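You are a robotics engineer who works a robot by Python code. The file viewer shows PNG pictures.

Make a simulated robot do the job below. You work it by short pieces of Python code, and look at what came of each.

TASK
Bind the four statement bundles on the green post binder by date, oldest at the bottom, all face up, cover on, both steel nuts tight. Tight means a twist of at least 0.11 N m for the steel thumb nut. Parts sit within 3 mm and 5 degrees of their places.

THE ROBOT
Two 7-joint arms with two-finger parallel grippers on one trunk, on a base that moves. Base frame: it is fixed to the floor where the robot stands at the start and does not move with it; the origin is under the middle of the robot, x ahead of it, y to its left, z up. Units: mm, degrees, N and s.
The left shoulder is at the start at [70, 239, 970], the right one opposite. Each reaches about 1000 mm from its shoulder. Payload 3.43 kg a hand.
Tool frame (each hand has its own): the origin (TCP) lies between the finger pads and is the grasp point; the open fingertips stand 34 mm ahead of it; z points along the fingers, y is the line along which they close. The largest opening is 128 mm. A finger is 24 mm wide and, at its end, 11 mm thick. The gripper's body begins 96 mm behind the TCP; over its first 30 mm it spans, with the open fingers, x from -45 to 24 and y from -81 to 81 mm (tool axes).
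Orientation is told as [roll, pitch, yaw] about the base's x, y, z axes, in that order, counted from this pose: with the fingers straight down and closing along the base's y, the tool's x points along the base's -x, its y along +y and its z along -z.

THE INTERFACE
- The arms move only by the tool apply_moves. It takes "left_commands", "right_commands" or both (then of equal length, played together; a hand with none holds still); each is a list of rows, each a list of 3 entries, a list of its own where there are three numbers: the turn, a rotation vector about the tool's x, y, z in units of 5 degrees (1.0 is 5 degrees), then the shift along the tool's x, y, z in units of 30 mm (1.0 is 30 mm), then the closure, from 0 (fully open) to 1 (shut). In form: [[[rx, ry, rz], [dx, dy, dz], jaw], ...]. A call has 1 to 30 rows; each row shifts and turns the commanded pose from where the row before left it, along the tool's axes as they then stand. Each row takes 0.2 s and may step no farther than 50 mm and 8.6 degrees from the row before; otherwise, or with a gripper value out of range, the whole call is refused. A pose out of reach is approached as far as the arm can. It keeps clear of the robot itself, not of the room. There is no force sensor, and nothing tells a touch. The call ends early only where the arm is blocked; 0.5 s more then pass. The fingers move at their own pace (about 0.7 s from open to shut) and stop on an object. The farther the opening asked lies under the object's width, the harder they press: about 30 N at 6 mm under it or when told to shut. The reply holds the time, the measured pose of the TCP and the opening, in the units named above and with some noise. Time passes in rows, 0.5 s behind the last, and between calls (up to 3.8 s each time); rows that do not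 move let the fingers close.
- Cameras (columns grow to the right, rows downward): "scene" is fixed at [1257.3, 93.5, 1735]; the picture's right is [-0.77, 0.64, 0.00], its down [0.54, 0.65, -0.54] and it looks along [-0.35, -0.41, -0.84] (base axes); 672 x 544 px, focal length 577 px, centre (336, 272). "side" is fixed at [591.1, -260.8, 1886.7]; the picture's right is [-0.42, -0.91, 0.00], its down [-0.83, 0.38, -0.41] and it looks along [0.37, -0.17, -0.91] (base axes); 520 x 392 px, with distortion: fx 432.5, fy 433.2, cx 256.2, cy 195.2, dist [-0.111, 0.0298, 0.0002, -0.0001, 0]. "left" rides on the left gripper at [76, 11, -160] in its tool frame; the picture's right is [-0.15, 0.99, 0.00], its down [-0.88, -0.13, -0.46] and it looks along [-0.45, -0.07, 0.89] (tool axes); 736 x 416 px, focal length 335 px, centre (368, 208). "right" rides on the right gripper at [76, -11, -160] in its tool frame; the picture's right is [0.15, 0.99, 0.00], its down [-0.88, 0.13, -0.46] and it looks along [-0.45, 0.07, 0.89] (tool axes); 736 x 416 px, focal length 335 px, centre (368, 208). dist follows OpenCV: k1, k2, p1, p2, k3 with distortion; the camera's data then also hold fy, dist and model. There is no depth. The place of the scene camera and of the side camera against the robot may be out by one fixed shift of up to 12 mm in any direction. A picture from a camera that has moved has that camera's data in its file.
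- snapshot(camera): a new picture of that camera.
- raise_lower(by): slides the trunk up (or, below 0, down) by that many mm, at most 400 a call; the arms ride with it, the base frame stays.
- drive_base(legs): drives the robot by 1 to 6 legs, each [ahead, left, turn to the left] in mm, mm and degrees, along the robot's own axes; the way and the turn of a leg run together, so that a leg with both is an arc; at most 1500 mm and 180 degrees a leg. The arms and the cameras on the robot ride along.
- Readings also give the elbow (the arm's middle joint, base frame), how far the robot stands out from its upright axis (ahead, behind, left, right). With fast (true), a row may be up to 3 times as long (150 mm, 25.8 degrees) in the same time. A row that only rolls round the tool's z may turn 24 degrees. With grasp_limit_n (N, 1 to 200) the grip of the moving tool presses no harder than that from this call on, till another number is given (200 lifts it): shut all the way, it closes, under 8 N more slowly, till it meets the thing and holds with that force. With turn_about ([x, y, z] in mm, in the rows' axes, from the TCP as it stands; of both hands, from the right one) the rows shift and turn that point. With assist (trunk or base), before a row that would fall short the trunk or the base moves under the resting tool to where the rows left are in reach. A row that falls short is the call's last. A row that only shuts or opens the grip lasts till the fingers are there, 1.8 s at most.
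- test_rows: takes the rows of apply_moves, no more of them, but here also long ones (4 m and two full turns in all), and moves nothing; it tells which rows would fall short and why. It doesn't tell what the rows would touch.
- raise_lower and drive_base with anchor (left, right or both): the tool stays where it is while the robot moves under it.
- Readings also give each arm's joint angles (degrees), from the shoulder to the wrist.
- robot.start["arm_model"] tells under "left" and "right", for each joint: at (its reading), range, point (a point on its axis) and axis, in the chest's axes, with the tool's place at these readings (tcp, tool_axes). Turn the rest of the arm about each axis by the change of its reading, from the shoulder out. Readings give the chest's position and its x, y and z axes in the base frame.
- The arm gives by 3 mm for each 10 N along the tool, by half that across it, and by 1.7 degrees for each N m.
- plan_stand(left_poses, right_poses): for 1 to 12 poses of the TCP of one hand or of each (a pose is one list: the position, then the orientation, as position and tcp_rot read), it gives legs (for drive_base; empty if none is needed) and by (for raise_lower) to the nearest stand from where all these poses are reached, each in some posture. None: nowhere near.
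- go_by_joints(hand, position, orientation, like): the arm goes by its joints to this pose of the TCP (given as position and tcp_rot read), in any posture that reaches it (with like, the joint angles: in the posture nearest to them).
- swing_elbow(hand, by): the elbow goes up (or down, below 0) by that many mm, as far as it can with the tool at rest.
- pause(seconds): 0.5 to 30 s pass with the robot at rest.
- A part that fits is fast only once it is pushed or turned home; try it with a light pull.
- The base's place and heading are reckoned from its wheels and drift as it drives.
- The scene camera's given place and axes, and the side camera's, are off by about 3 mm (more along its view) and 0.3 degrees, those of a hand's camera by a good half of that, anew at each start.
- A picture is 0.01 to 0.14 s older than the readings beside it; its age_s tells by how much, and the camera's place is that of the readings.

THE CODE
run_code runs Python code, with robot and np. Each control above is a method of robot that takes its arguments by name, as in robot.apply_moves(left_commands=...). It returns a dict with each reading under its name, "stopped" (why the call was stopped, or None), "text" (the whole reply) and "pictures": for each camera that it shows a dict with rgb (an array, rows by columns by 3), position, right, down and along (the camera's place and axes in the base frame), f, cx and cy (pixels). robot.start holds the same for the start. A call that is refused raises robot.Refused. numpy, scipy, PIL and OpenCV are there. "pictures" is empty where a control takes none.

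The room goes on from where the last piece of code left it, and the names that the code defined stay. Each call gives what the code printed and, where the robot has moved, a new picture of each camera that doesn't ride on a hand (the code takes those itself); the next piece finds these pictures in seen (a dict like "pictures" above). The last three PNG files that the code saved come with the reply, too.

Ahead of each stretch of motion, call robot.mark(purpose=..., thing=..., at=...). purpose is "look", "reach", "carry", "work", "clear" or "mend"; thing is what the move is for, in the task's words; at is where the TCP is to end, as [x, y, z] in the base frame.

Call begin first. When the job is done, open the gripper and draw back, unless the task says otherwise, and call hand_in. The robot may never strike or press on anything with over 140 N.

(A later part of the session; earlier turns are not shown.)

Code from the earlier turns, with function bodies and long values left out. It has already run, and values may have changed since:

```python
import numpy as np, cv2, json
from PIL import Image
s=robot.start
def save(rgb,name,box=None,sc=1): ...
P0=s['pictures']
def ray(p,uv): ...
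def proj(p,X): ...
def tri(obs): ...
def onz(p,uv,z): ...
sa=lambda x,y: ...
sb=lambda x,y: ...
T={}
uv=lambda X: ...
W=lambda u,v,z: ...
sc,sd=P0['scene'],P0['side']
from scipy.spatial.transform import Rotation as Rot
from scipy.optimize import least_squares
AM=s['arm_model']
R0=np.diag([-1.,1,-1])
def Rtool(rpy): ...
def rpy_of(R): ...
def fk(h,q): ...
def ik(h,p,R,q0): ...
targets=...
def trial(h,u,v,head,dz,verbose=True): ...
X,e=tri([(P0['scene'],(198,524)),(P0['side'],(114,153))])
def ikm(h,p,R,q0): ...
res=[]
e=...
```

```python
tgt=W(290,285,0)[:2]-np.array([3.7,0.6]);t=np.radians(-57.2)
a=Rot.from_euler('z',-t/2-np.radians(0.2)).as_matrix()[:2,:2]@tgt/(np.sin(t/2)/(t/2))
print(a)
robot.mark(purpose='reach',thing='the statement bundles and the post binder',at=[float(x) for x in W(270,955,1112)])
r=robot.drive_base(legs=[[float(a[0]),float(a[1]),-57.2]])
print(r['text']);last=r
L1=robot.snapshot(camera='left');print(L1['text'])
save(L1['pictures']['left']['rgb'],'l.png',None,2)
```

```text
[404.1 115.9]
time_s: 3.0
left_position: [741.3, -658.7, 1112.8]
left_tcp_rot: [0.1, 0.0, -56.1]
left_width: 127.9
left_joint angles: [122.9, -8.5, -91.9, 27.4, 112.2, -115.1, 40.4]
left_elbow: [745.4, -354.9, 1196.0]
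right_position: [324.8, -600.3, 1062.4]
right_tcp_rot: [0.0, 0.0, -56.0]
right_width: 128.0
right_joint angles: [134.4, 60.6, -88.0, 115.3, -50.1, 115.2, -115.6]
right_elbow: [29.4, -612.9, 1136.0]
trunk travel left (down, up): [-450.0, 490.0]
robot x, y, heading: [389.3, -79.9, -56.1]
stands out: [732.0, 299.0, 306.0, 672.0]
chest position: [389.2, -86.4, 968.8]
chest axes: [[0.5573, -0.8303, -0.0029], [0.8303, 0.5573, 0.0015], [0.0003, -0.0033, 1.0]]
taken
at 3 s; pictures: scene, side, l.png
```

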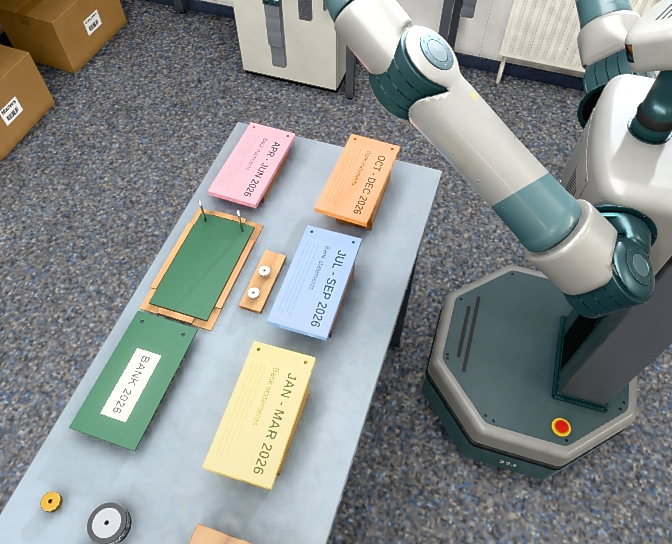

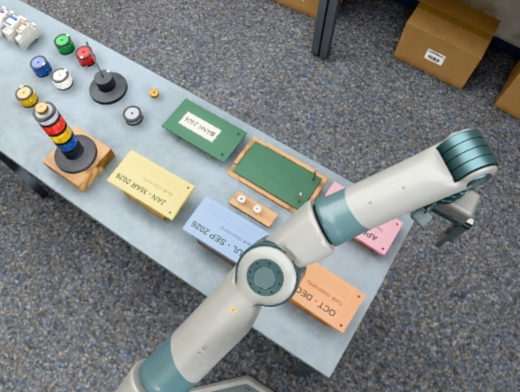

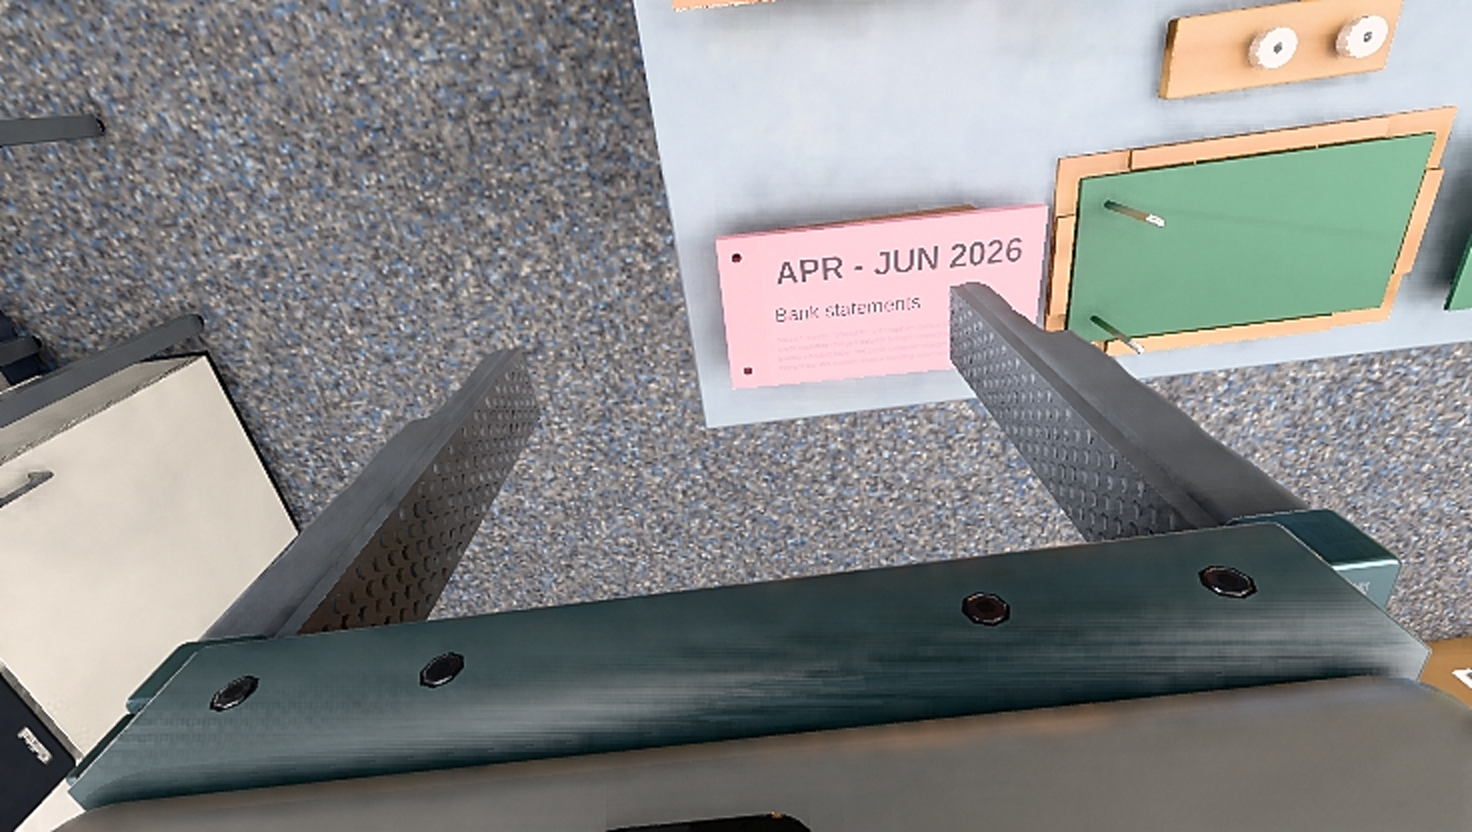

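```python
pl=L1['pictures']['left']
h2=lambda x,y:((x+.5)/2-.5,(y+.5)/2-.5)
for k,q in {'pink h near':(736,258),'pink h far':(748,371),'post near base':(1108,204),'post far base':(1095,320),'nut1':(1278,47),'nut2':(1367,36),'bk c2':(1080,179),'bk c3':(1435,133),'post near top':(1163,222)}.items():
    print(k,uv(onz(pl,h2(*q),T[k][2])),uv(T[k]))
def pose(r,h='left'): return np.array(r[h+'_position'],float),Rtool(r[h+'_tcp_rot'])
def rows_from(poses,p0,R0_,jaws):
    rows=[];p,R=p0,R0_
    for (pn,Rn),j in zip(poses,jaws):
        w=Rot.from_matrix(R.T@Rn).as_rotvec(degrees=True)/5;d=R.T@(pn-p)/30
        rows.append([[float(x) for x in w],[float(x) for x in d],float(j)]);p,R=pn,Rn
    return rows
def path(p0,Ra,pts,Rb,step=40,rstep=8,rad=30,nmin=1,ease=True,rfrac=(0,1)):
    # polyline with rounded corners, eased ends
    P=[np.array(p0,float)]+[np.array(x,float) for x in pts];D=[P[0]]
    for i in range(1,len(P)-1):
        a,b,c=P[i-1],P[i],P[i+1];la,lc=np.linalg.norm(b-a),np.linalg.norm(c-b)
        ra,rc=min(rad,la/2),min(rad,lc/2);A=b+(a-b)*ra/max(la,1e-9);C=b+(c-b)*rc/max(lc,1e-9)
        for t in np.linspace(0,1,12):D.append((1-t)**2*A+2*t*(1-t)*b+t*t*C)
    D.append(P[-1]);D=np.array(D);S=np.r_[0,np.cumsum(np.linalg.norm(np.diff(D,axis=0),axis=1))]
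    w=Rot.from_matrix(Ra.T@Rb).as_rotvec();ang=np.degrees(np.linalg.norm(w))/(rfrac[1]-rfrac[0])
    n=max(nmin,int(np.ceil(S[-1]/step)),int(np.ceil(ang/rstep)))
    wt=np.ones(n)
    if ease and n>=2: wt=np.r_[0.5,np.ones(n-1),0.5]
    f=np.cumsum(wt)/wt.sum()
    return [(np.array([np.interp(x*S[-1],S,D[:,k]) for k in range(3)]),Ra@Rot.from_rotvec(w*np.clip((x-rfrac[0])/(rfrac[1]-rfrac[0]),0,1)).as_matrix()) for x in f]
cmd=list(pose(last));jaw=0.
Ry=lambda y:Rtool([0,0,y])
ps=path(*cmd,[W(580,1023,935)],Ry(32.3))
ps2=path(*ps[-1],[W(700,900,990),W(830,795,950),W(830,795,895)],Ry(32.3))
print(len(ps),len(ps2))
print(robot.test_rows(left_commands=rows_from(ps+ps2,*cmd,[0]*99))['text'])
```

```text
pink h near [271.3 984.1 838.5] [263.2 976.6 838.5]
pink h far [ 270.1 1063.6  839.8] [ 261.3 1056.7  839.8]
post near base [522.6 985.8 807.7] [512.1 983.4 807.7]
post far base [ 523.8 1068.   807.8] [ 511.  1063.1  807.8]
nut1 [601.9 902.9 823.8] [594.7 901.1 823.8]
nut2 [652.4 903.4 823.6] [645.5 902.3 823.6]
bk c2 [502.9 967.5 806.2] [494.2 964.8 806.2]
bk c3 [727.3 966.5 805.8] [715.9 965.  805.8]
post near top [520.3 984.1 876.3] [513.5 981.7 876.3]
13 11
every row is in reach
at 3 s; pictures: scene, side
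```

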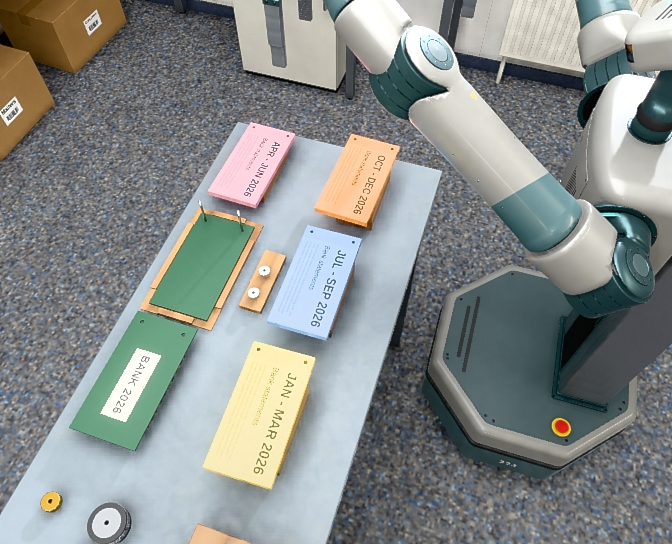

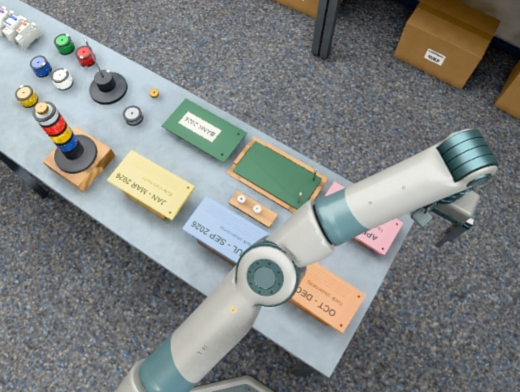

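```python
shots=[]
def snap(tag,n=1):
    rs=[robot.snapshot(camera='left') for _ in range(n)]
    p=dict(rs[-1]['pictures']['left'])
    if n>1:
        p['rgb']=np.mean([x['pictures']['left']['rgb'].astype(float) for x in rs],0).round().astype(np.uint8)
        for k in ('position','right','down','along'): p[k]=np.mean([x['pictures']['left'][k] for x in rs],0)
    p['tag']=tag;p['cmd']=(cmd[0].copy(),cmd[1].copy());shots.append(p);return p
def run(ps,jaws=None,show=True,**kw):
    global cmd,last,jaw
    if jaws is None: jaws=[jaw]*len(ps)
    rows=rows_from(ps,*cmd,jaws)
    r=robot.apply_moves(left_commands=rows,**kw);last=r;jaw=jaws[-1]
    cmd=[ps[-1][0].copy(),ps[-1][1].copy()]
    p,R=pose(r)
    if show: print('t',r['time_s'],'at',uv(p),'rot',r['left_tcp_rot'],'err',uv(p-cmd[0]),'w',r['left_width'],'q',r['left_joint angles'],'stop',r['stopped'])
    if r['stopped']: print(r['text'])
    return r
def mark(pu,th_,p): robot.mark(purpose=pu,thing=th_,at=[float(x) for x in p])
mark('reach','JAN - MAR 2026 statement bundle',W(835,797,900))
run(path(*cmd,[W(470,1000,985)],Ry(32.3)))
A1=snap('posts1',4);save(A1['rgb'],'l1.png',None,2)
print(A1['position'],cmd[0]+cmd[1]@np.array([76,11,-160]))
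print(robot.snapshot(camera='left').keys())
```

```text
t 6.6 at [470.2 998.9 982.3] rot [0.2, 0.0, 32.3] err [ 0.2 -1.1 -2.7] w 127.9 q [116.2, 18.9, -101.8, 57.9, 112.6, -100.6, 127.0] stop None
[ 861.7 -625.5 1143.3] [ 861.5 -625.4 1145. ]
dict_keys(['stopped', 'text', 'taken', 'pictures'])
at 7 s; pictures: scene, side, l1.png
```

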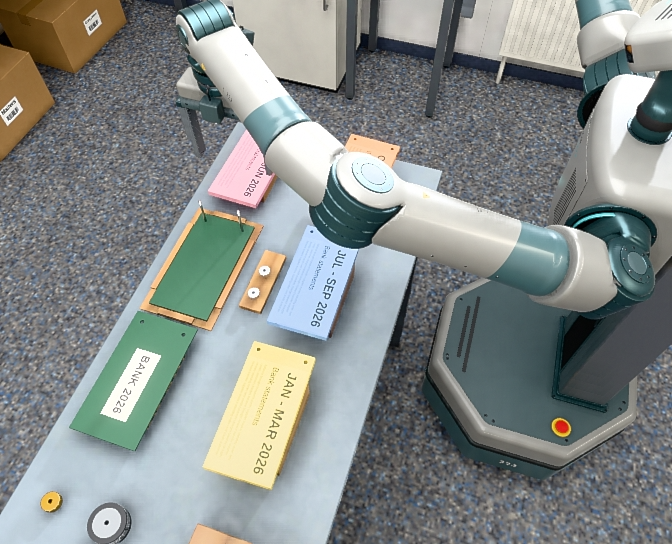

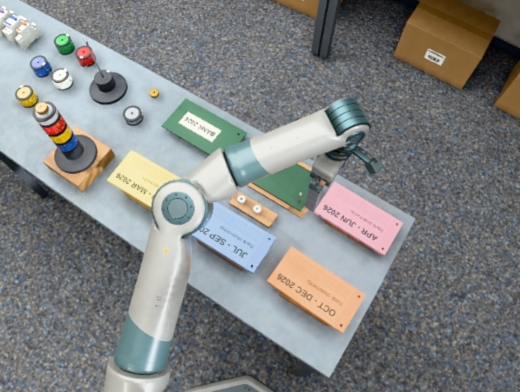

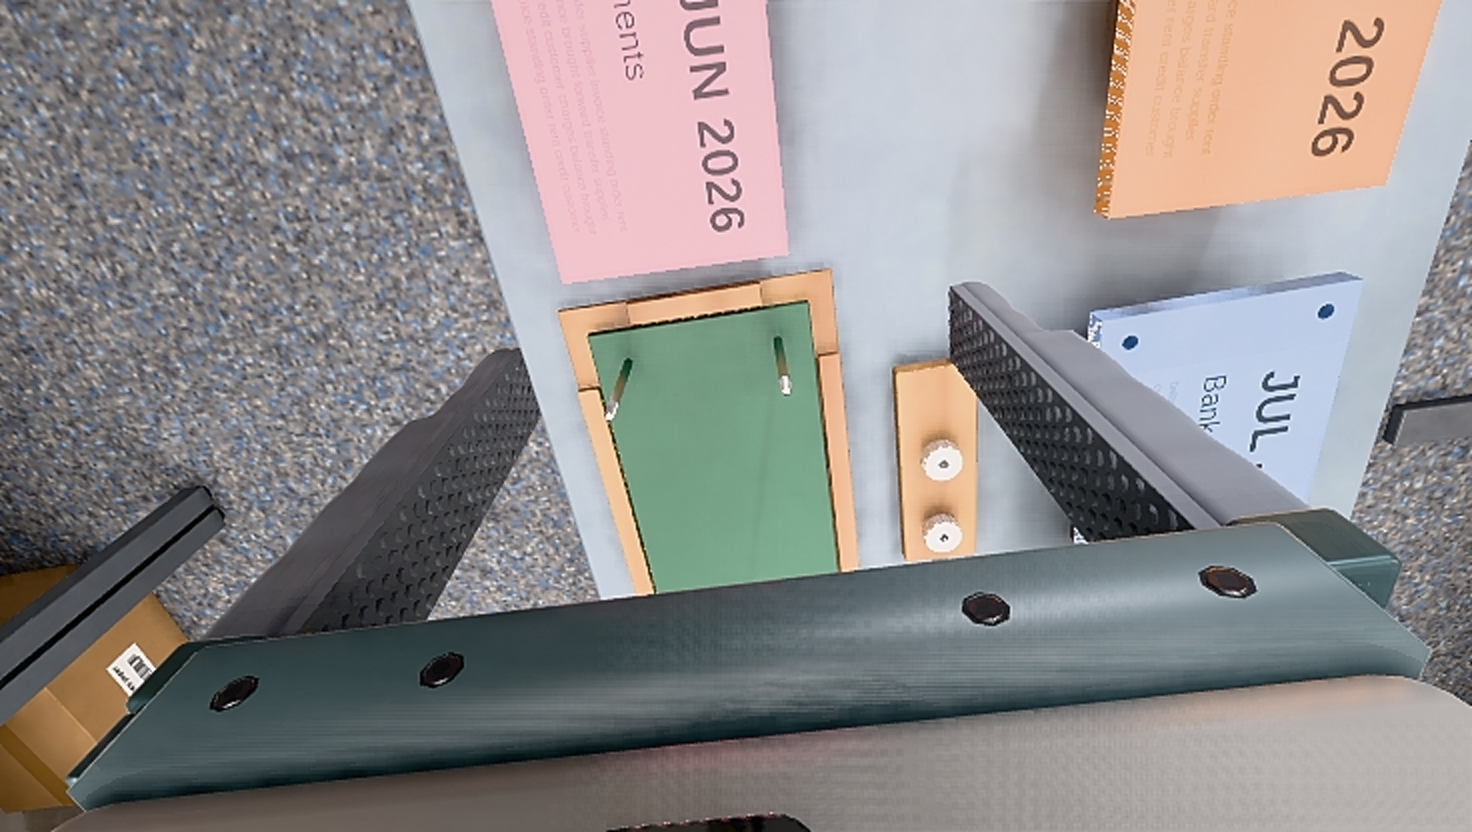

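```python
run(path(*cmd,[W(578,995,945)],Ry(32.3)))
A2=snap('posts2',4);save(A2['rgb'],'l2.png',None,2)
save(A1['rgb'],'l1.png',(285,140,505,290),6)
```

```text
t 8.0 at [579.7 994.2 942.7] rot [0.2, 0.1, 32.3] err [ 1.7 -0.8 -2.3] w 127.9 q [114.8, 30.3, -104.6, 64.1, 110.0, -97.8, 120.9] stop None
at 8 s; pictures: scene, side, l2.png, l1.png
```

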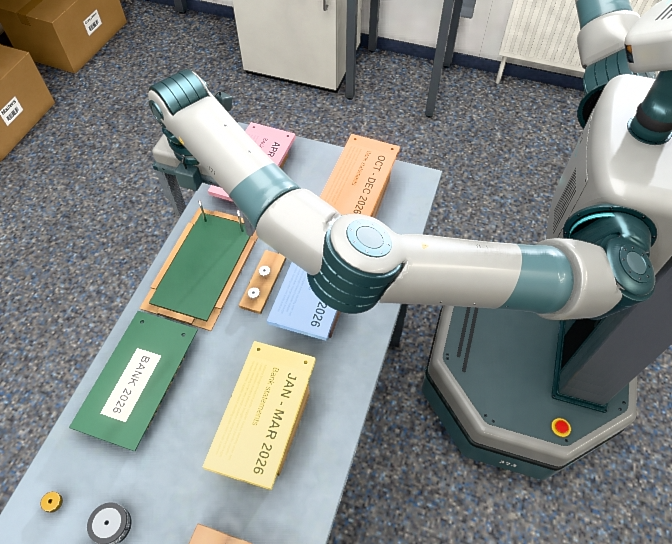

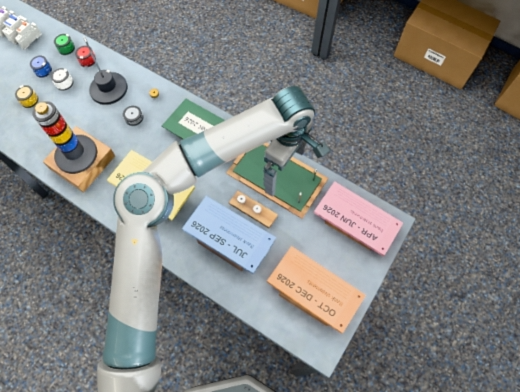

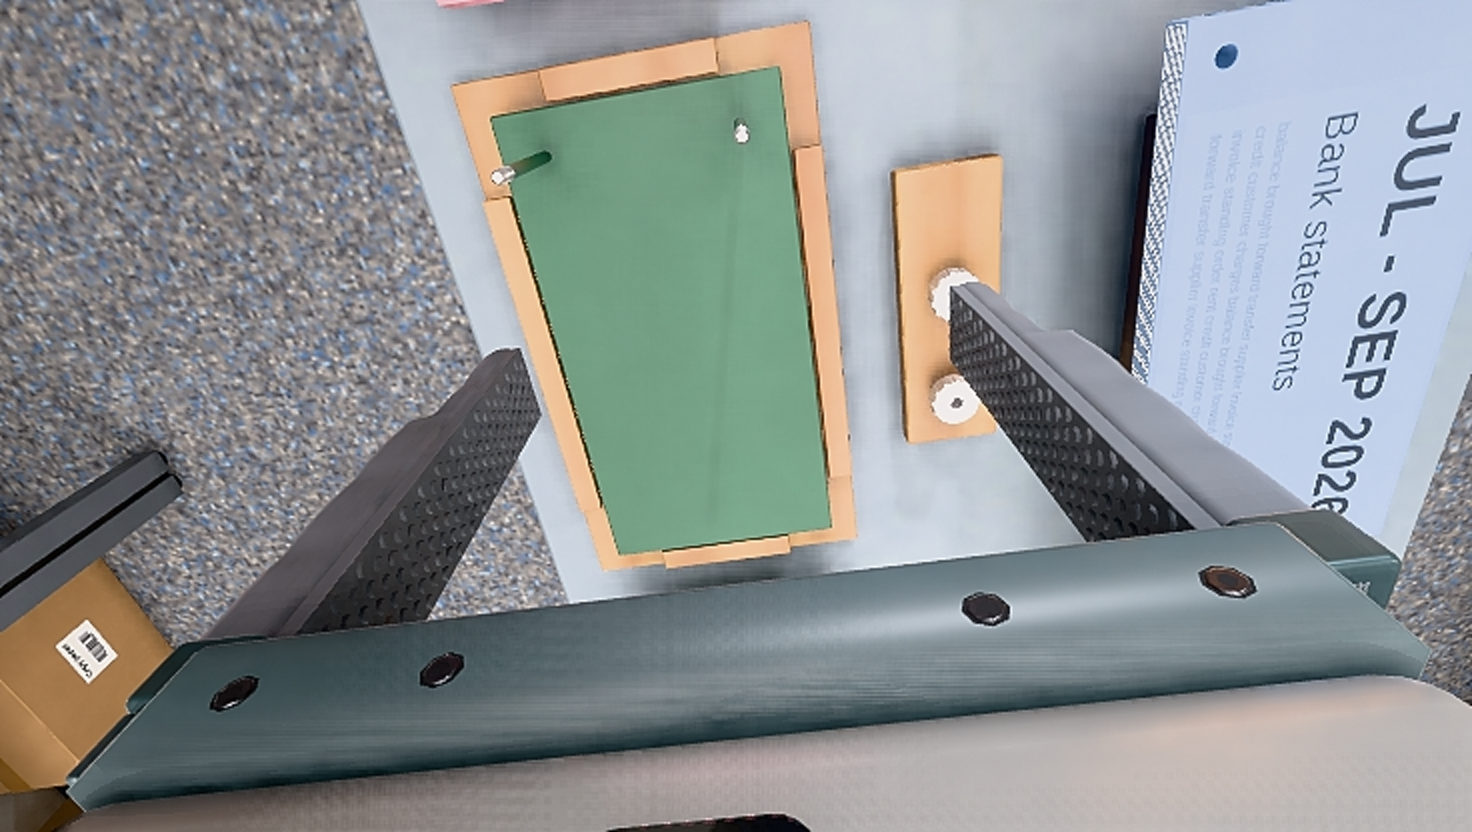

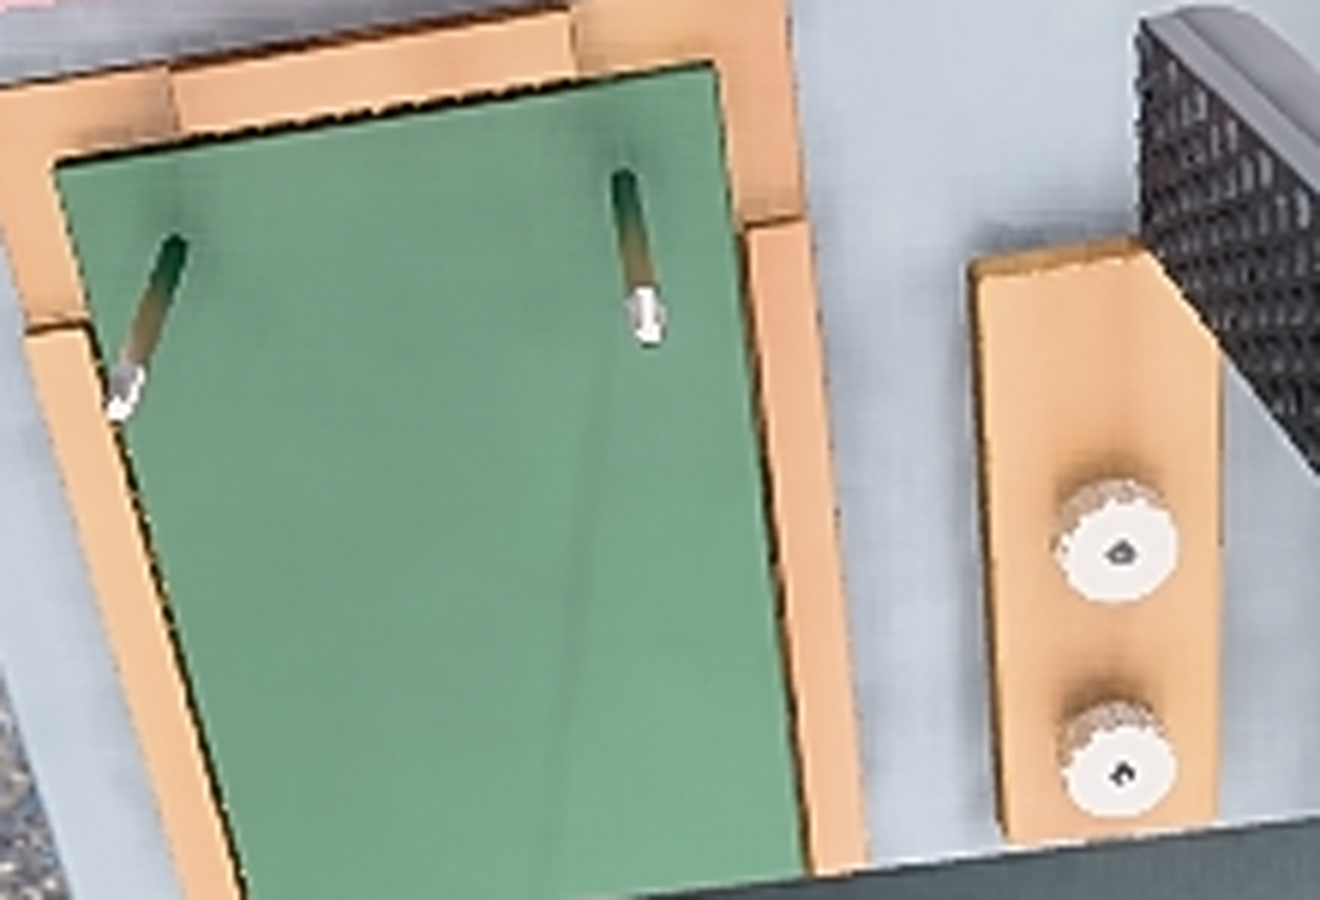

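```python
def crops(items,name,half=16,sc=12,cols=4):
    # items: (pic,(u,v)) ; grid with ticks in original pixel coords
    tiles=[]
    for p,c in items:
        x0,y0=int(round(c[0]))-half,int(round(c[1]))-half
        im=cv2.copyMakeBorder(p['rgb'],60,60,60,60,cv2.BORDER_CONSTANT)[y0+60:y0+60+2*half+1,x0+60:x0+60+2*half+1]
        im=cv2.resize(im,None,fx=sc,fy=sc,interpolation=cv2.INTER_CUBIC)
        cx,cy=(c[0]-x0+.5)*sc,(c[1]-y0+.5)*sc
        cv2.drawMarker(im,(int(cx),int(cy)),(255,0,0),cv2.MARKER_CROSS,10,1)
        cv2.putText(im,'%.1f,%.1f'%tuple(c),(3,14),0,0.5,(0,0,255),1)
        tiles.append(im)
    while len(tiles)%cols: tiles.append(np.zeros_like(tiles[0]))
    Image.fromarray(np.vstack([np.hstack(tiles[i:i+cols]) for i in range(0,len(tiles),cols)])).save(name)
A0=pl
c6=lambda x,y:(285+(x+.5)/6-.5,140+(y+.5)/6-.5)
crops([(A0,h2(1162,222)),(A0,h2(1141,351)),(A0,h2(1108,204)),(A0,h2(1095,320)),
(A1,c6(650,333)),(A1,c6(119,410)),(A1,c6(623,180)),(A1,c6(177,245)),
(A2,h2(741,135)),(A2,h2(498,177)),(A2,h2(740,124)),(A2,h2(546,157))],'c.png',half=12,sc=14)
```

```text
at 8 s; pictures: c.png
```

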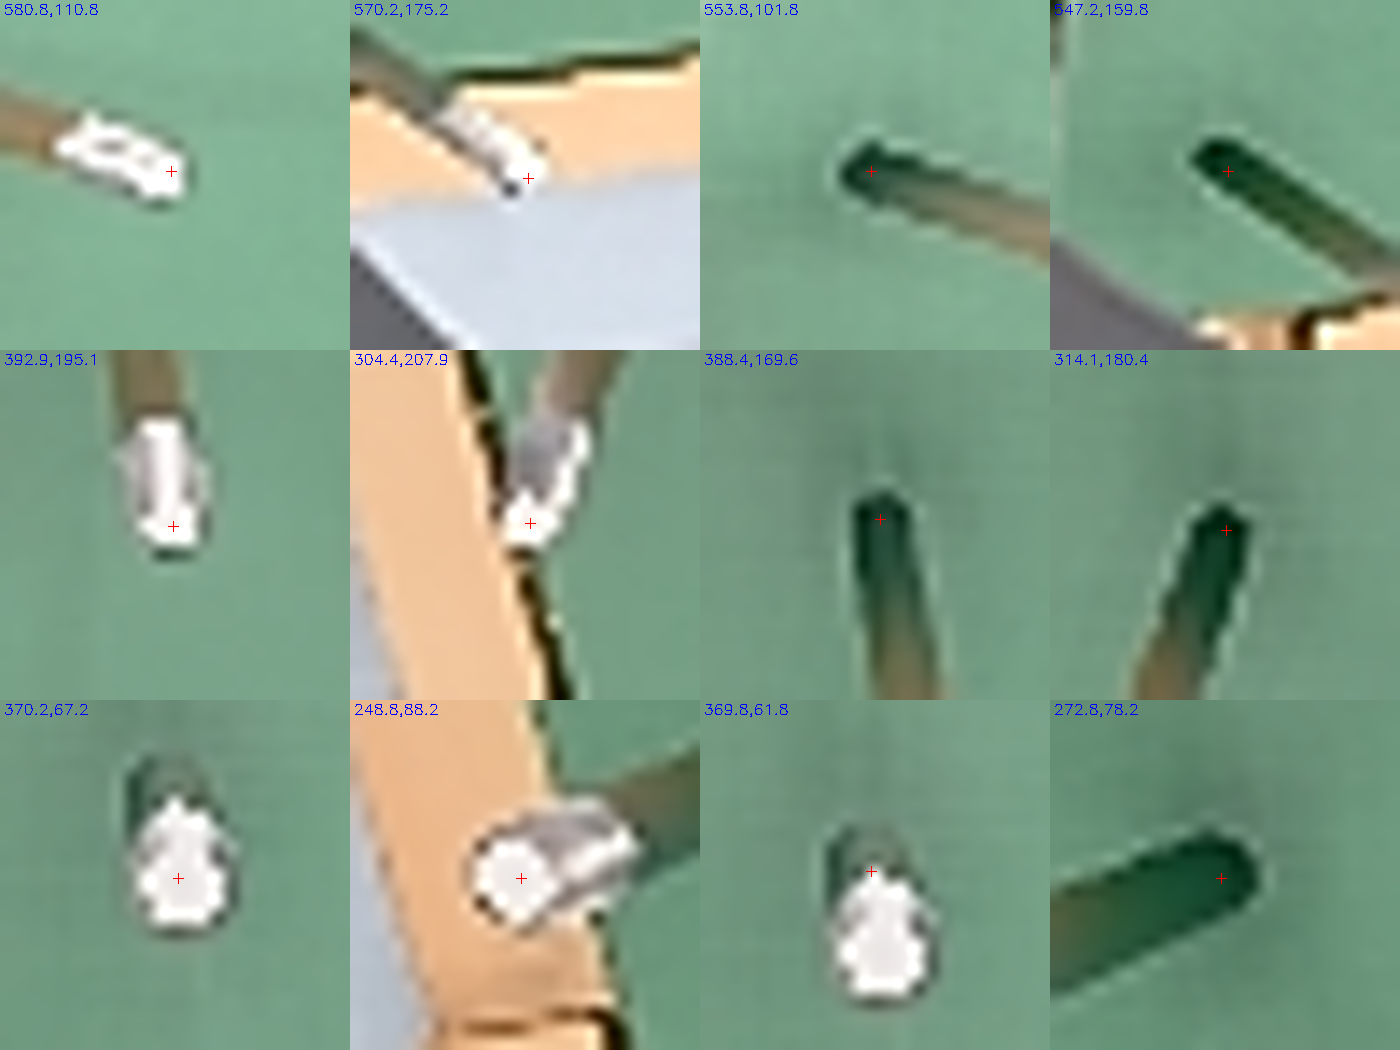

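```python
obs={'tipN':[(A0,(580.2,111.2)),(A1,(392.6,195.4)),(A2,(370.4,67.7))],
'tipF':[(A0,(570.2,174.7)),(A1,(304.2,208.1)),(A2,(248.3,88.3))],
'baseN':[(A0,(553.6,101.6)),(A1,(388.4,169.6)),(A2,(369.5,61.3))],
'baseF':[(A0,(546.6,159.2)),(A1,(313.8,180.6)),(A2,(272.6,78.1))],
'nut1':[(A0,h2(1278,47.5)),(A1,c6(1121,552))],
'nut2':[(A0,h2(1367,36)),(A1,c6(1123,773)),(A2,h2(957,403))],
'bk2':[(A0,h2(1080,179)),(A1,c6(714,68)),(A2,h2(778,68))],
'bk1':[(A1,c6(56,170)),(A2,h2(493,118))],
'bk3':[(A0,h2(1435,133)),(A2,h2(830,527))],
'bk4':[(A0,h2(1382,307)),(A2,h2(618,554))],
'blF':[(A1,h2(1130,343)),(A2,h2(1226,56))],
'rail':[(A0,h2(1131,150)),(A1,c6(806,223)),(A2,h2(821,146))],
'board':[(A0,h2(1058,158)),(A1,h2(831,269)),(A2,h2(808,21))],
'nutboard':[(A0,h2(1168,98)),(A1,c6(977,280)),(A2,h2(895,171))],
}
H={}
for k,o in obs.items():
    X,e=tri(o);H[k]=X;print(k,uv(X),e, uv(tri(o[-2:])[0]))
print(np.linalg.norm(H['tipN']-H['tipF']),np.linalg.norm(H['baseN']-H['baseF']))
```

```text
tipN [520.3 984.4 875.2] [0.5, 0.3, 0.5] [520.4 984.2 875.4]
tipF [ 521.  1064.2  874.9] [0.5, 0.6, 0.6] [ 520.9 1063.7  875.7]
baseN [520.2 984.3 812. ] [0.3, 0.2, 0.4] [520.4 984.2 810.9]
baseF [ 520.8 1064.5  811.8] [0.9, 0.0, 0.9] [ 521.2 1064.4  810.5]
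nut1 [599.1 903.  827.8] [0.0, 0.0] [599.1 903.  827.8]
nut2 [649.9 903.  827.3] [0.5, 0.2, 0.3] [650.6 902.6 826.6]
bk2 [503.1 966.7 807.5] [1.0, 0.6, 0.5] [503.3 966.4 808.6]
bk1 [ 504.1 1081.7  810.2] [0.8, 0.8] [ 504.1 1081.7  810.2]
bk3 [722.5 965.4 811.2] [0.3, 0.3] [722.5 965.4 811.2]
bk4 [ 717.8 1078.4  818.6] [0.0, 0.0] [ 717.8 1078.4  818.6]
blF [520.2 836.  873.7] [0.1, 0.1] [520.2 836.  873.7]
rail [534.  952.7 807.3] [0.8, 0.7, 0.6] [533.9 952.7 809.3]
board [489.  952.7 803. ] [0.5, 0.3, 0.2] [489.1 952.6 803.8]
nutboard [547.4 924.1 814.4] [0.4, 0.4, 0.1] [547.4 924.1 813.8]
79.78209232268252 80.19464176271637
at 8 s; pictures: none, as the robot has not moved
```

```python
print('blue block foot',uv(onz(A2,h2(1146,115),801)),uv(onz(A2,h2(1121,355),801)),'blue edge top',uv(onz(A2,h2(1188,20),874)),uv(onz(A2,h2(1145,375),874)))
for z in (868,866,864,862): print(z,uv(onz(A2,h2(1168,24),z)),uv(onz(A2,h2(1132,370),z)))
run(path(*cmd,[W(843,794,938)],Ry(31.0)))
Y1=snap('yellow1',4);save(Y1['rgb'],'l1.png',None,2)
```

```text
blue block foot [542.8 818.  801. ] [650.1 816.7 801. ] blue edge top [508.8 849.  874. ] [624.1 847.3 874. ]
868 [509.1 851.4 868. ] [624.4 848.9 868. ]
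866 [509.2 850.2 866. ] [625.5 847.8 866. ]
864 [509.2 849.1 864. ] [626.5 846.6 864. ]
862 [509.2 848.  862. ] [627.5 845.5 862. ]
t 10.6 at [845.7 793.7 937. ] rot [0.1, 0.4, 31.2] err [ 2.7 -0.3 -1. ] w 127.9 q [125.8, 69.9, -106.2, 90.6, 102.6, -107.2, 108.3] stop None
at 11 s; pictures: scene, side, l1.png
```

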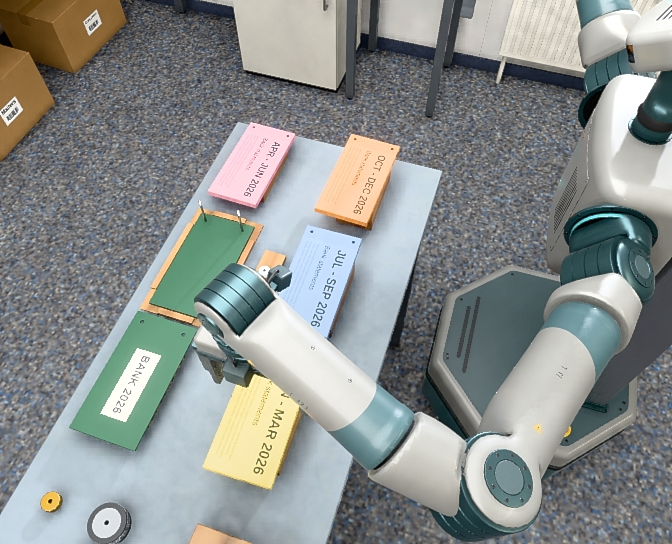

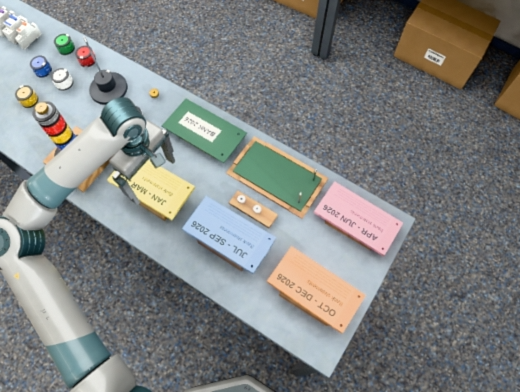

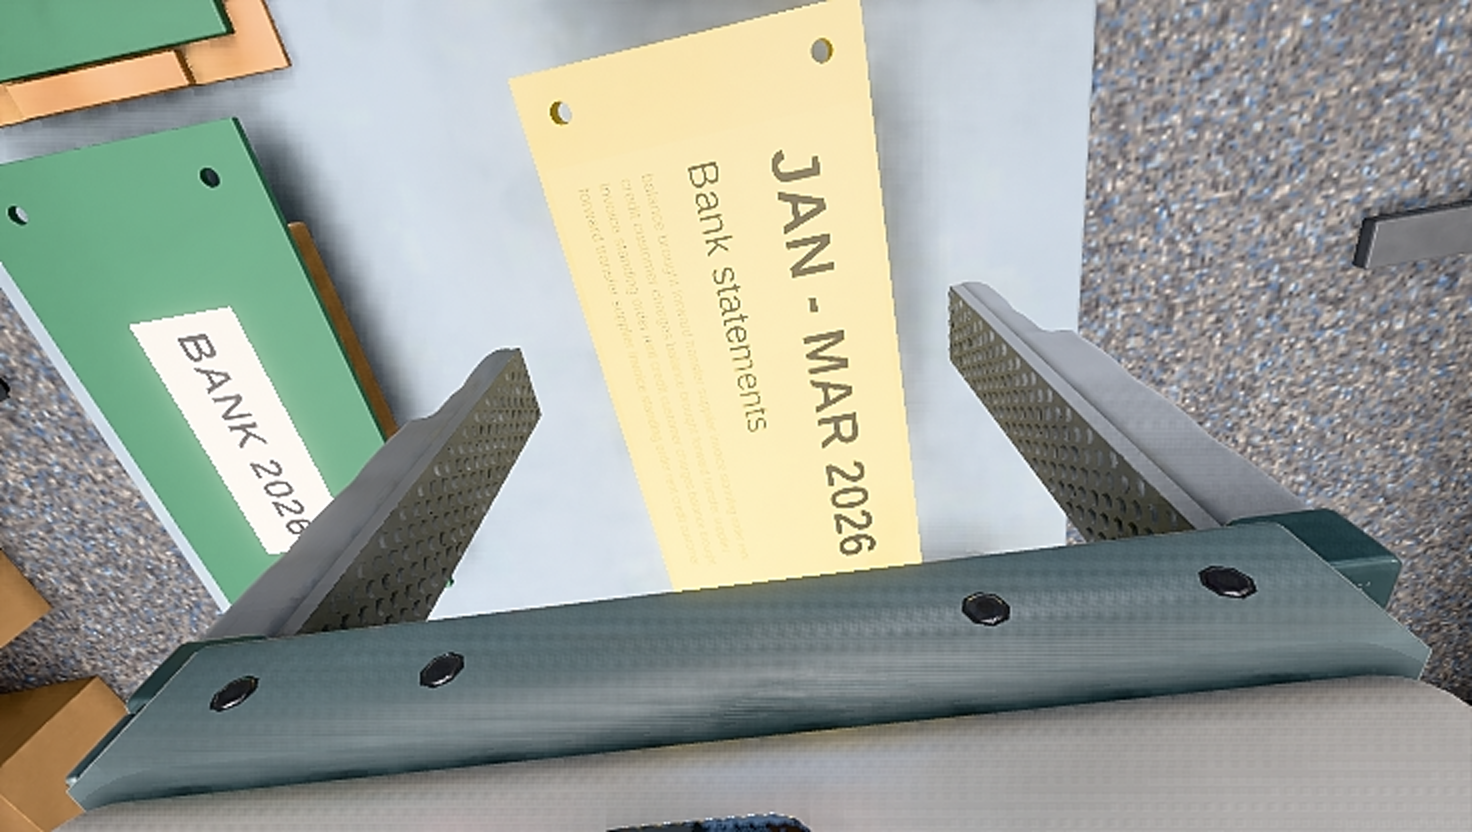

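```python
from scipy.ndimage import map_coordinates, gaussian_filter
def samp(p,X,img=None):
    q=proj(p,X.reshape(-1,3));im=p['rgb'] if img is None else img
    return np.stack([map_coordinates(im[...,c].astype(float),[q[:,1],q[:,0]],order=1,mode='nearest') for c in range(3)],-1).reshape(X.shape[:-1]+(3,))
def fit_hole(p,px,z,r0=3.5,it=3):
    c=onz(p,px,z);an=np.linspace(0,2*np.pi,48,endpoint=False);dirs=np.stack([np.cos(an),np.sin(an),0*an],1)
    r=r0
    for _ in range(it):
        rr=np.arange(r-1.8,r+2.6,0.05)
        col=samp(p,c+dirs[:,None]*rr[None,:,None])
        top=np.median(samp(p,c+dirs*(r+3.0)),0)
        d=np.linalg.norm(col-top,axis=2);E=[]
        for i in range(len(an)):
            m=d[i][:int(2.4/0.05)].max()
            if m<25: continue
            ks=np.where(d[i][:int(3.4/0.05)]>0.55*m)[0]
            if len(ks): E.append((c+dirs[i]*rr[ks[-1]])[:2])
        E=np.array(E)
        f=least_squares(lambda x:np.linalg.norm(E-x[:2],axis=1)-x[2],[c[0],c[1],r],loss='soft_l1',f_scale=0.15)
        c=np.r_[f.x[:2],z];r=f.x[2]
    return proj(p,c)[0],r,np.std(f.fun),len(E)
def pair(p,a,b,z,D=80.,r0=3.5):
    for _ in range(2):
        a,ra,ea,na=fit_hole(p,a,z,r0);b,rb,eb,nb=fit_hole(p,b,z,r0)
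        d=np.linalg.norm(onz(p,a,z)-onz(p,b,z));z=p['position'][2]-(p['position'][2]-z)*D/d
    A,B=onz(p,a,z),onz(p,b,z);dd=B-A
    yaw=np.degrees(np.arctan2(dd[1],dd[0]))+90
    print('px',a,b,'r %.2f %.2f'%(ra,rb),'e %.2f %.2f'%(ea,eb),na,nb,'near',uv(A),'far',uv(B),'yaw %.2f'%yaw)
    return A,B,yaw,a,b
YN,YF,yy,a,b=pair(Y1,h2(821,50),h2(560,112),872)
crops([(Y1,a),(Y1,b)],'c.png',cols=2,half=12,sc=14)
z=YN[2]
for q in [(510,79),(680,591),(861,3),(921,561)]: print(uv(onz(Y1,h2(*q),z)))
print(last['pictures'].keys())
for i in range(4):
    p=robot.snapshot(camera='left')['pictures']['left'];print(['%.2f'%x for x in uv(p['position'])],['%.4f'%x for x in p['along']],p['age_s'])
Rc=np.stack([P0['left'][k] for k in('right','down','along')],1)
pp,RR=pose(s);print(RR.T@(P0['left']['position']-pp));print(np.round(RR.T@Rc,4).tolist())
```

```text
px [410.5  24.9] [279.8  56.2] r 3.10 3.14 e 0.08 0.11 48 48 near [767.8 755.5 873.8] far [771.3 835.4 873.8] yaw 34.81
[760.  847.5 873.8]
[960.4 837.3 873.8]
[757.9 743.1 873.8]
[961.3 734.8 873.8]
dict_keys([])
['771.05', '781.43', '1096.70'] ['0.4142', '0.1754', '-0.8931'] 0.073
['771.05', '781.43', '1096.70'] ['0.4142', '0.1754', '-0.8931'] 0.073
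['771.05', '781.43', '1096.70'] ['0.4142', '0.1754', '-0.8931'] 0.073
['771.05', '781.43', '1096.70'] ['0.4142', '0.1754', '-0.8931'] 0.073
[  75.     9.7 -159.7]
[[-0.1495, -0.8801, -0.4506], [0.9887, -0.1336, -0.0673], [-0.0011, -0.4557, 0.8902]]
at 11 s; pictures: c.png
```

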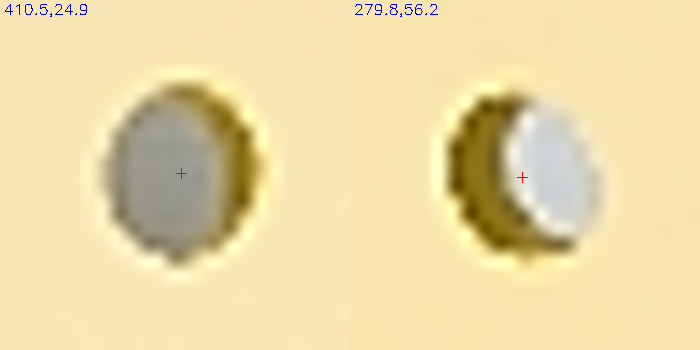

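```python
np.set_printoptions(precision=2,suppress=True)
def camR(p): return np.stack([p[k] for k in('right','down','along')],1)
pairs=[(pose(s),P0['left']),(pose(r),A0),((W(470.2,998.9,982.3),Rtool([.2,0,32.3])),A1),((W(579.7,994.2,942.7),Rtool([.2,.1,32.3])),A2),(pose(last),Y1)]
for (pp,RR),p in pairs: print(RR.T@(p['position']-pp),Rot.from_matrix(RR.T@camR(p)).as_euler('xyz',degrees=True))
RC=Rot.from_matrix([RR.T@camR(p) for (pp,RR),p in pairs]).mean().as_matrix()
TC=np.mean([RR.T@(p['position']-pp) for (pp,RR),p in pairs],0);print(TC)
def toolcam(p): return dict(p,position=TC,right=RC[:,0],down=RC[:,1],along=RC[:,2])
def tcp_from(p):
    R=camR(p)@RC.T;return p['position']-R@TC,R
tc=toolcam(Y1)
fp=[h2(519,349),h2(541,412),h2(950,288),h2(950,358)]
crops([(Y1,q) for q in fp]+[(Y1,q) for q in proj(tc,[[12,-64,34],[-12,-64,34],[12,64,34],[-12,64,34]])],'c.png',half=14,sc=12)
for q in fp: print(onz(tc,q,34))
```

```text
[  74.98    9.73 -159.7 ] [-27.11   0.06  98.6 ]
[  74.71   11.2  -159.78] [-27.15   0.03  98.52]
[  76.08   10.3  -160.97] [-27.06   0.06  98.33]
[  76.57   11.16 -159.83] [-27.08   0.01  98.53]
[  76.01   11.15 -159.15] [-27.14   0.03  98.39]
[  75.67   10.71 -159.89]
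[ 10.58 -66.79  34.  ]
[-11.55 -66.14  34.  ]
[10.41 65.   34.  ]
[-12.11  64.91  34.  ]
at 11 s; pictures: c.png
```

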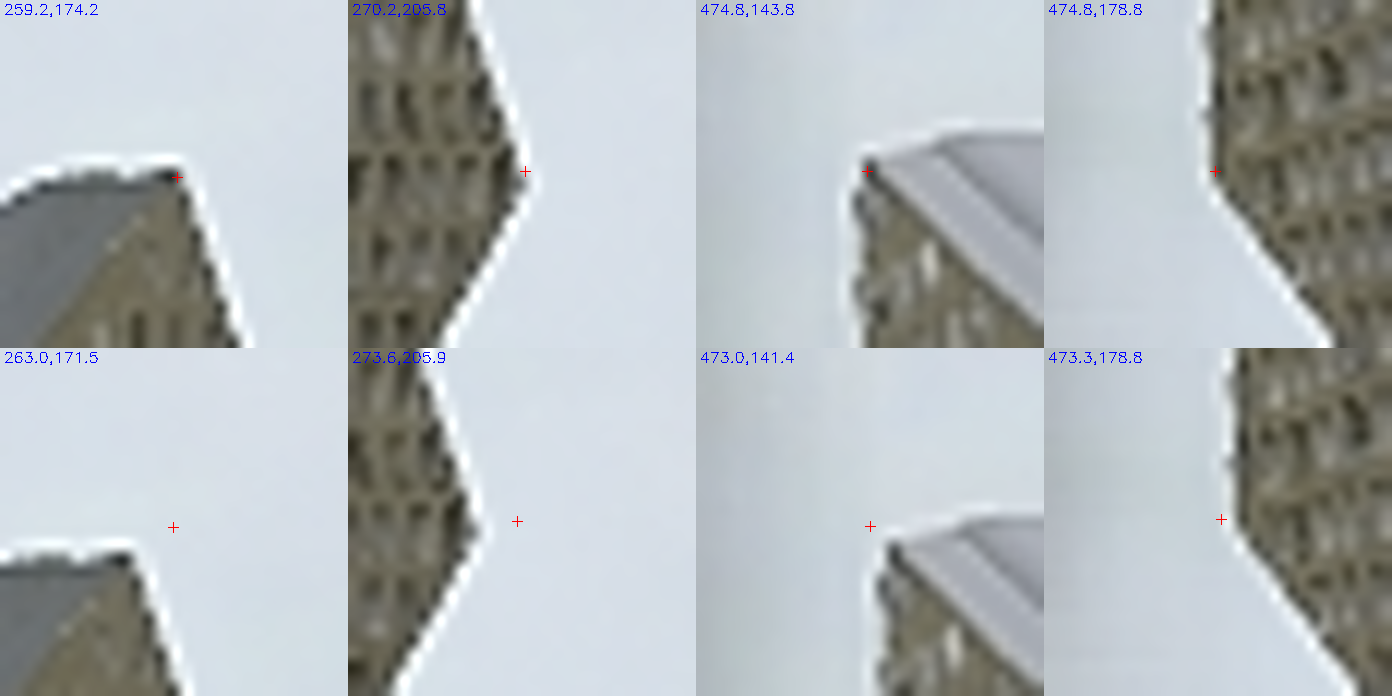

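```python
Rr=[robot.snapshot(camera='right')['pictures']['right'] for _ in range(3)]
pr=dict(Rr[0]);pr['rgb']=np.mean([x['rgb'].astype(float) for x in Rr],0).astype(np.uint8)
pp,RR=pose(last,'right')
tr=dict(pr,position=np.array([75.7,-10.7,-160]),right=RR.T@pr['right'],down=RR.T@pr['down'],along=RR.T@pr['along'])
print(RR.T@(pr['position']-pp))
fr=[h2(525,284),h2(527,355),h2(962,349),h2(941,412)]
crops([(pr,q) for q in fr]+[(P0['right'],q) for q in fr],'c.png',half=14,sc=12)
save(pr['rgb'],'r.png',None,2)
for q in fr: print(onz(tr,q,34))
```

```text
[  75.72  -11.27 -160.35]
[ 11.98 -64.26  34.  ]
[-10.64 -63.61  34.  ]
[10.65 69.5  34.  ]
[-11.43  69.21  34.  ]
at 11 s; pictures: c.png, r.png
```

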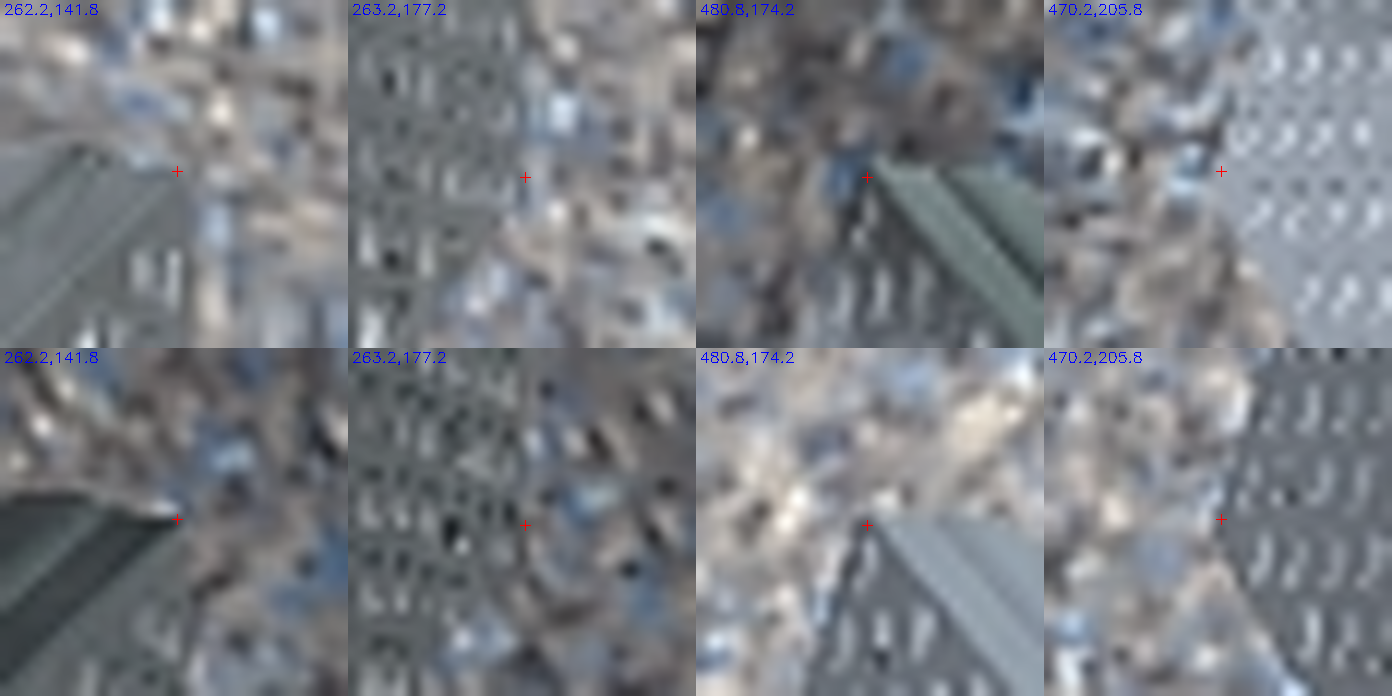

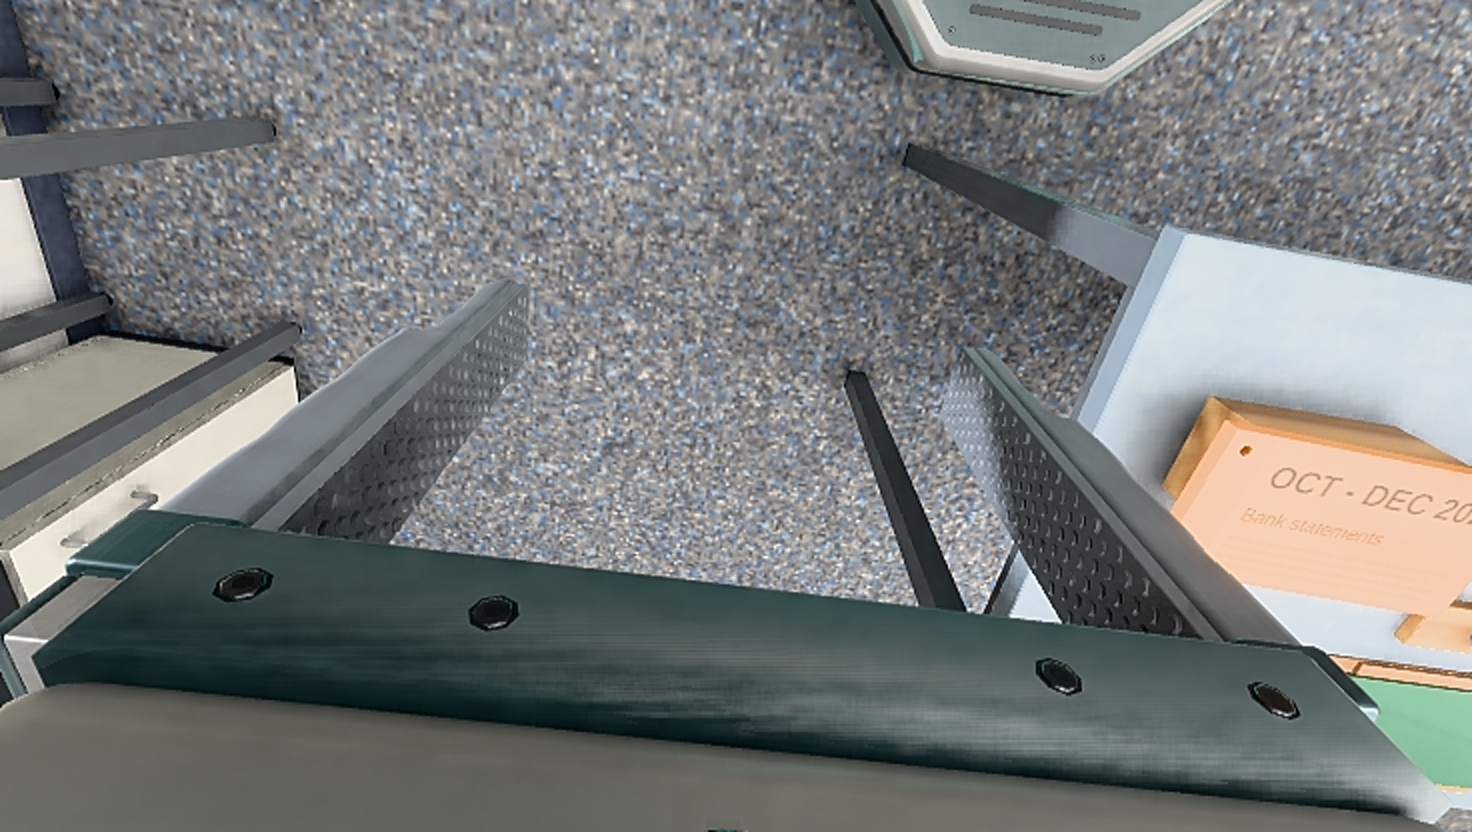

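```python
def sync(p=None):
    global cmd
    if p is None: p=robot.snapshot(camera='left')['pictures']['left']
    cmd=list(tcp_from(p));return uv(cmd[0]),rpy_of(cmd[1])
def dirv(y): return np.array([np.cos(np.radians(y)),np.sin(np.radians(y)),0])
print(sync(Y1))
yy=34.85
g=(YN+YF)/2+72*dirv(yy);g[2]=896.5
mark('reach','JAN - MAR 2026 statement bundle',g)
ps=path(*cmd,[g+[0,0,20],g],Ry(yy),step=18,rad=10,rfrac=(0,.6))
run(ps)
Y2=snap('yellow2',3);print(sync(Y2),uv(g));save(Y2['rgb'],'l1.png',None,2)
_=pair(Y2,proj(Y2,YN)[0],proj(Y2,YF)[0],YN[2],r0=3.2)
```

```text
(array([845.5 , 793.21, 936.32]), array([ 0.09,  0.37, 31.28]))
t 12.7 at [839.59 791.28 896.6 ] rot [0.1, -0.1, 34.6] err [-1.93 -0.94  0.1 ] w 127.9 q [122.4, 71.9, -106.7, 95.2, 100.9, -103.3, 113.7] stop None
(array([838.73, 791.71, 895.79]), array([-0.04, -0.2 , 34.61])) [841.52 792.22 896.5 ]
px [424.68  40.31] [264.95  66.99] r 3.15 3.21 e 0.08 0.08 48 48 near [767.4  756.81 873.76] far [770.79 836.74 873.76] yaw 34.73
at 13 s; pictures: scene, side, l1.png
```

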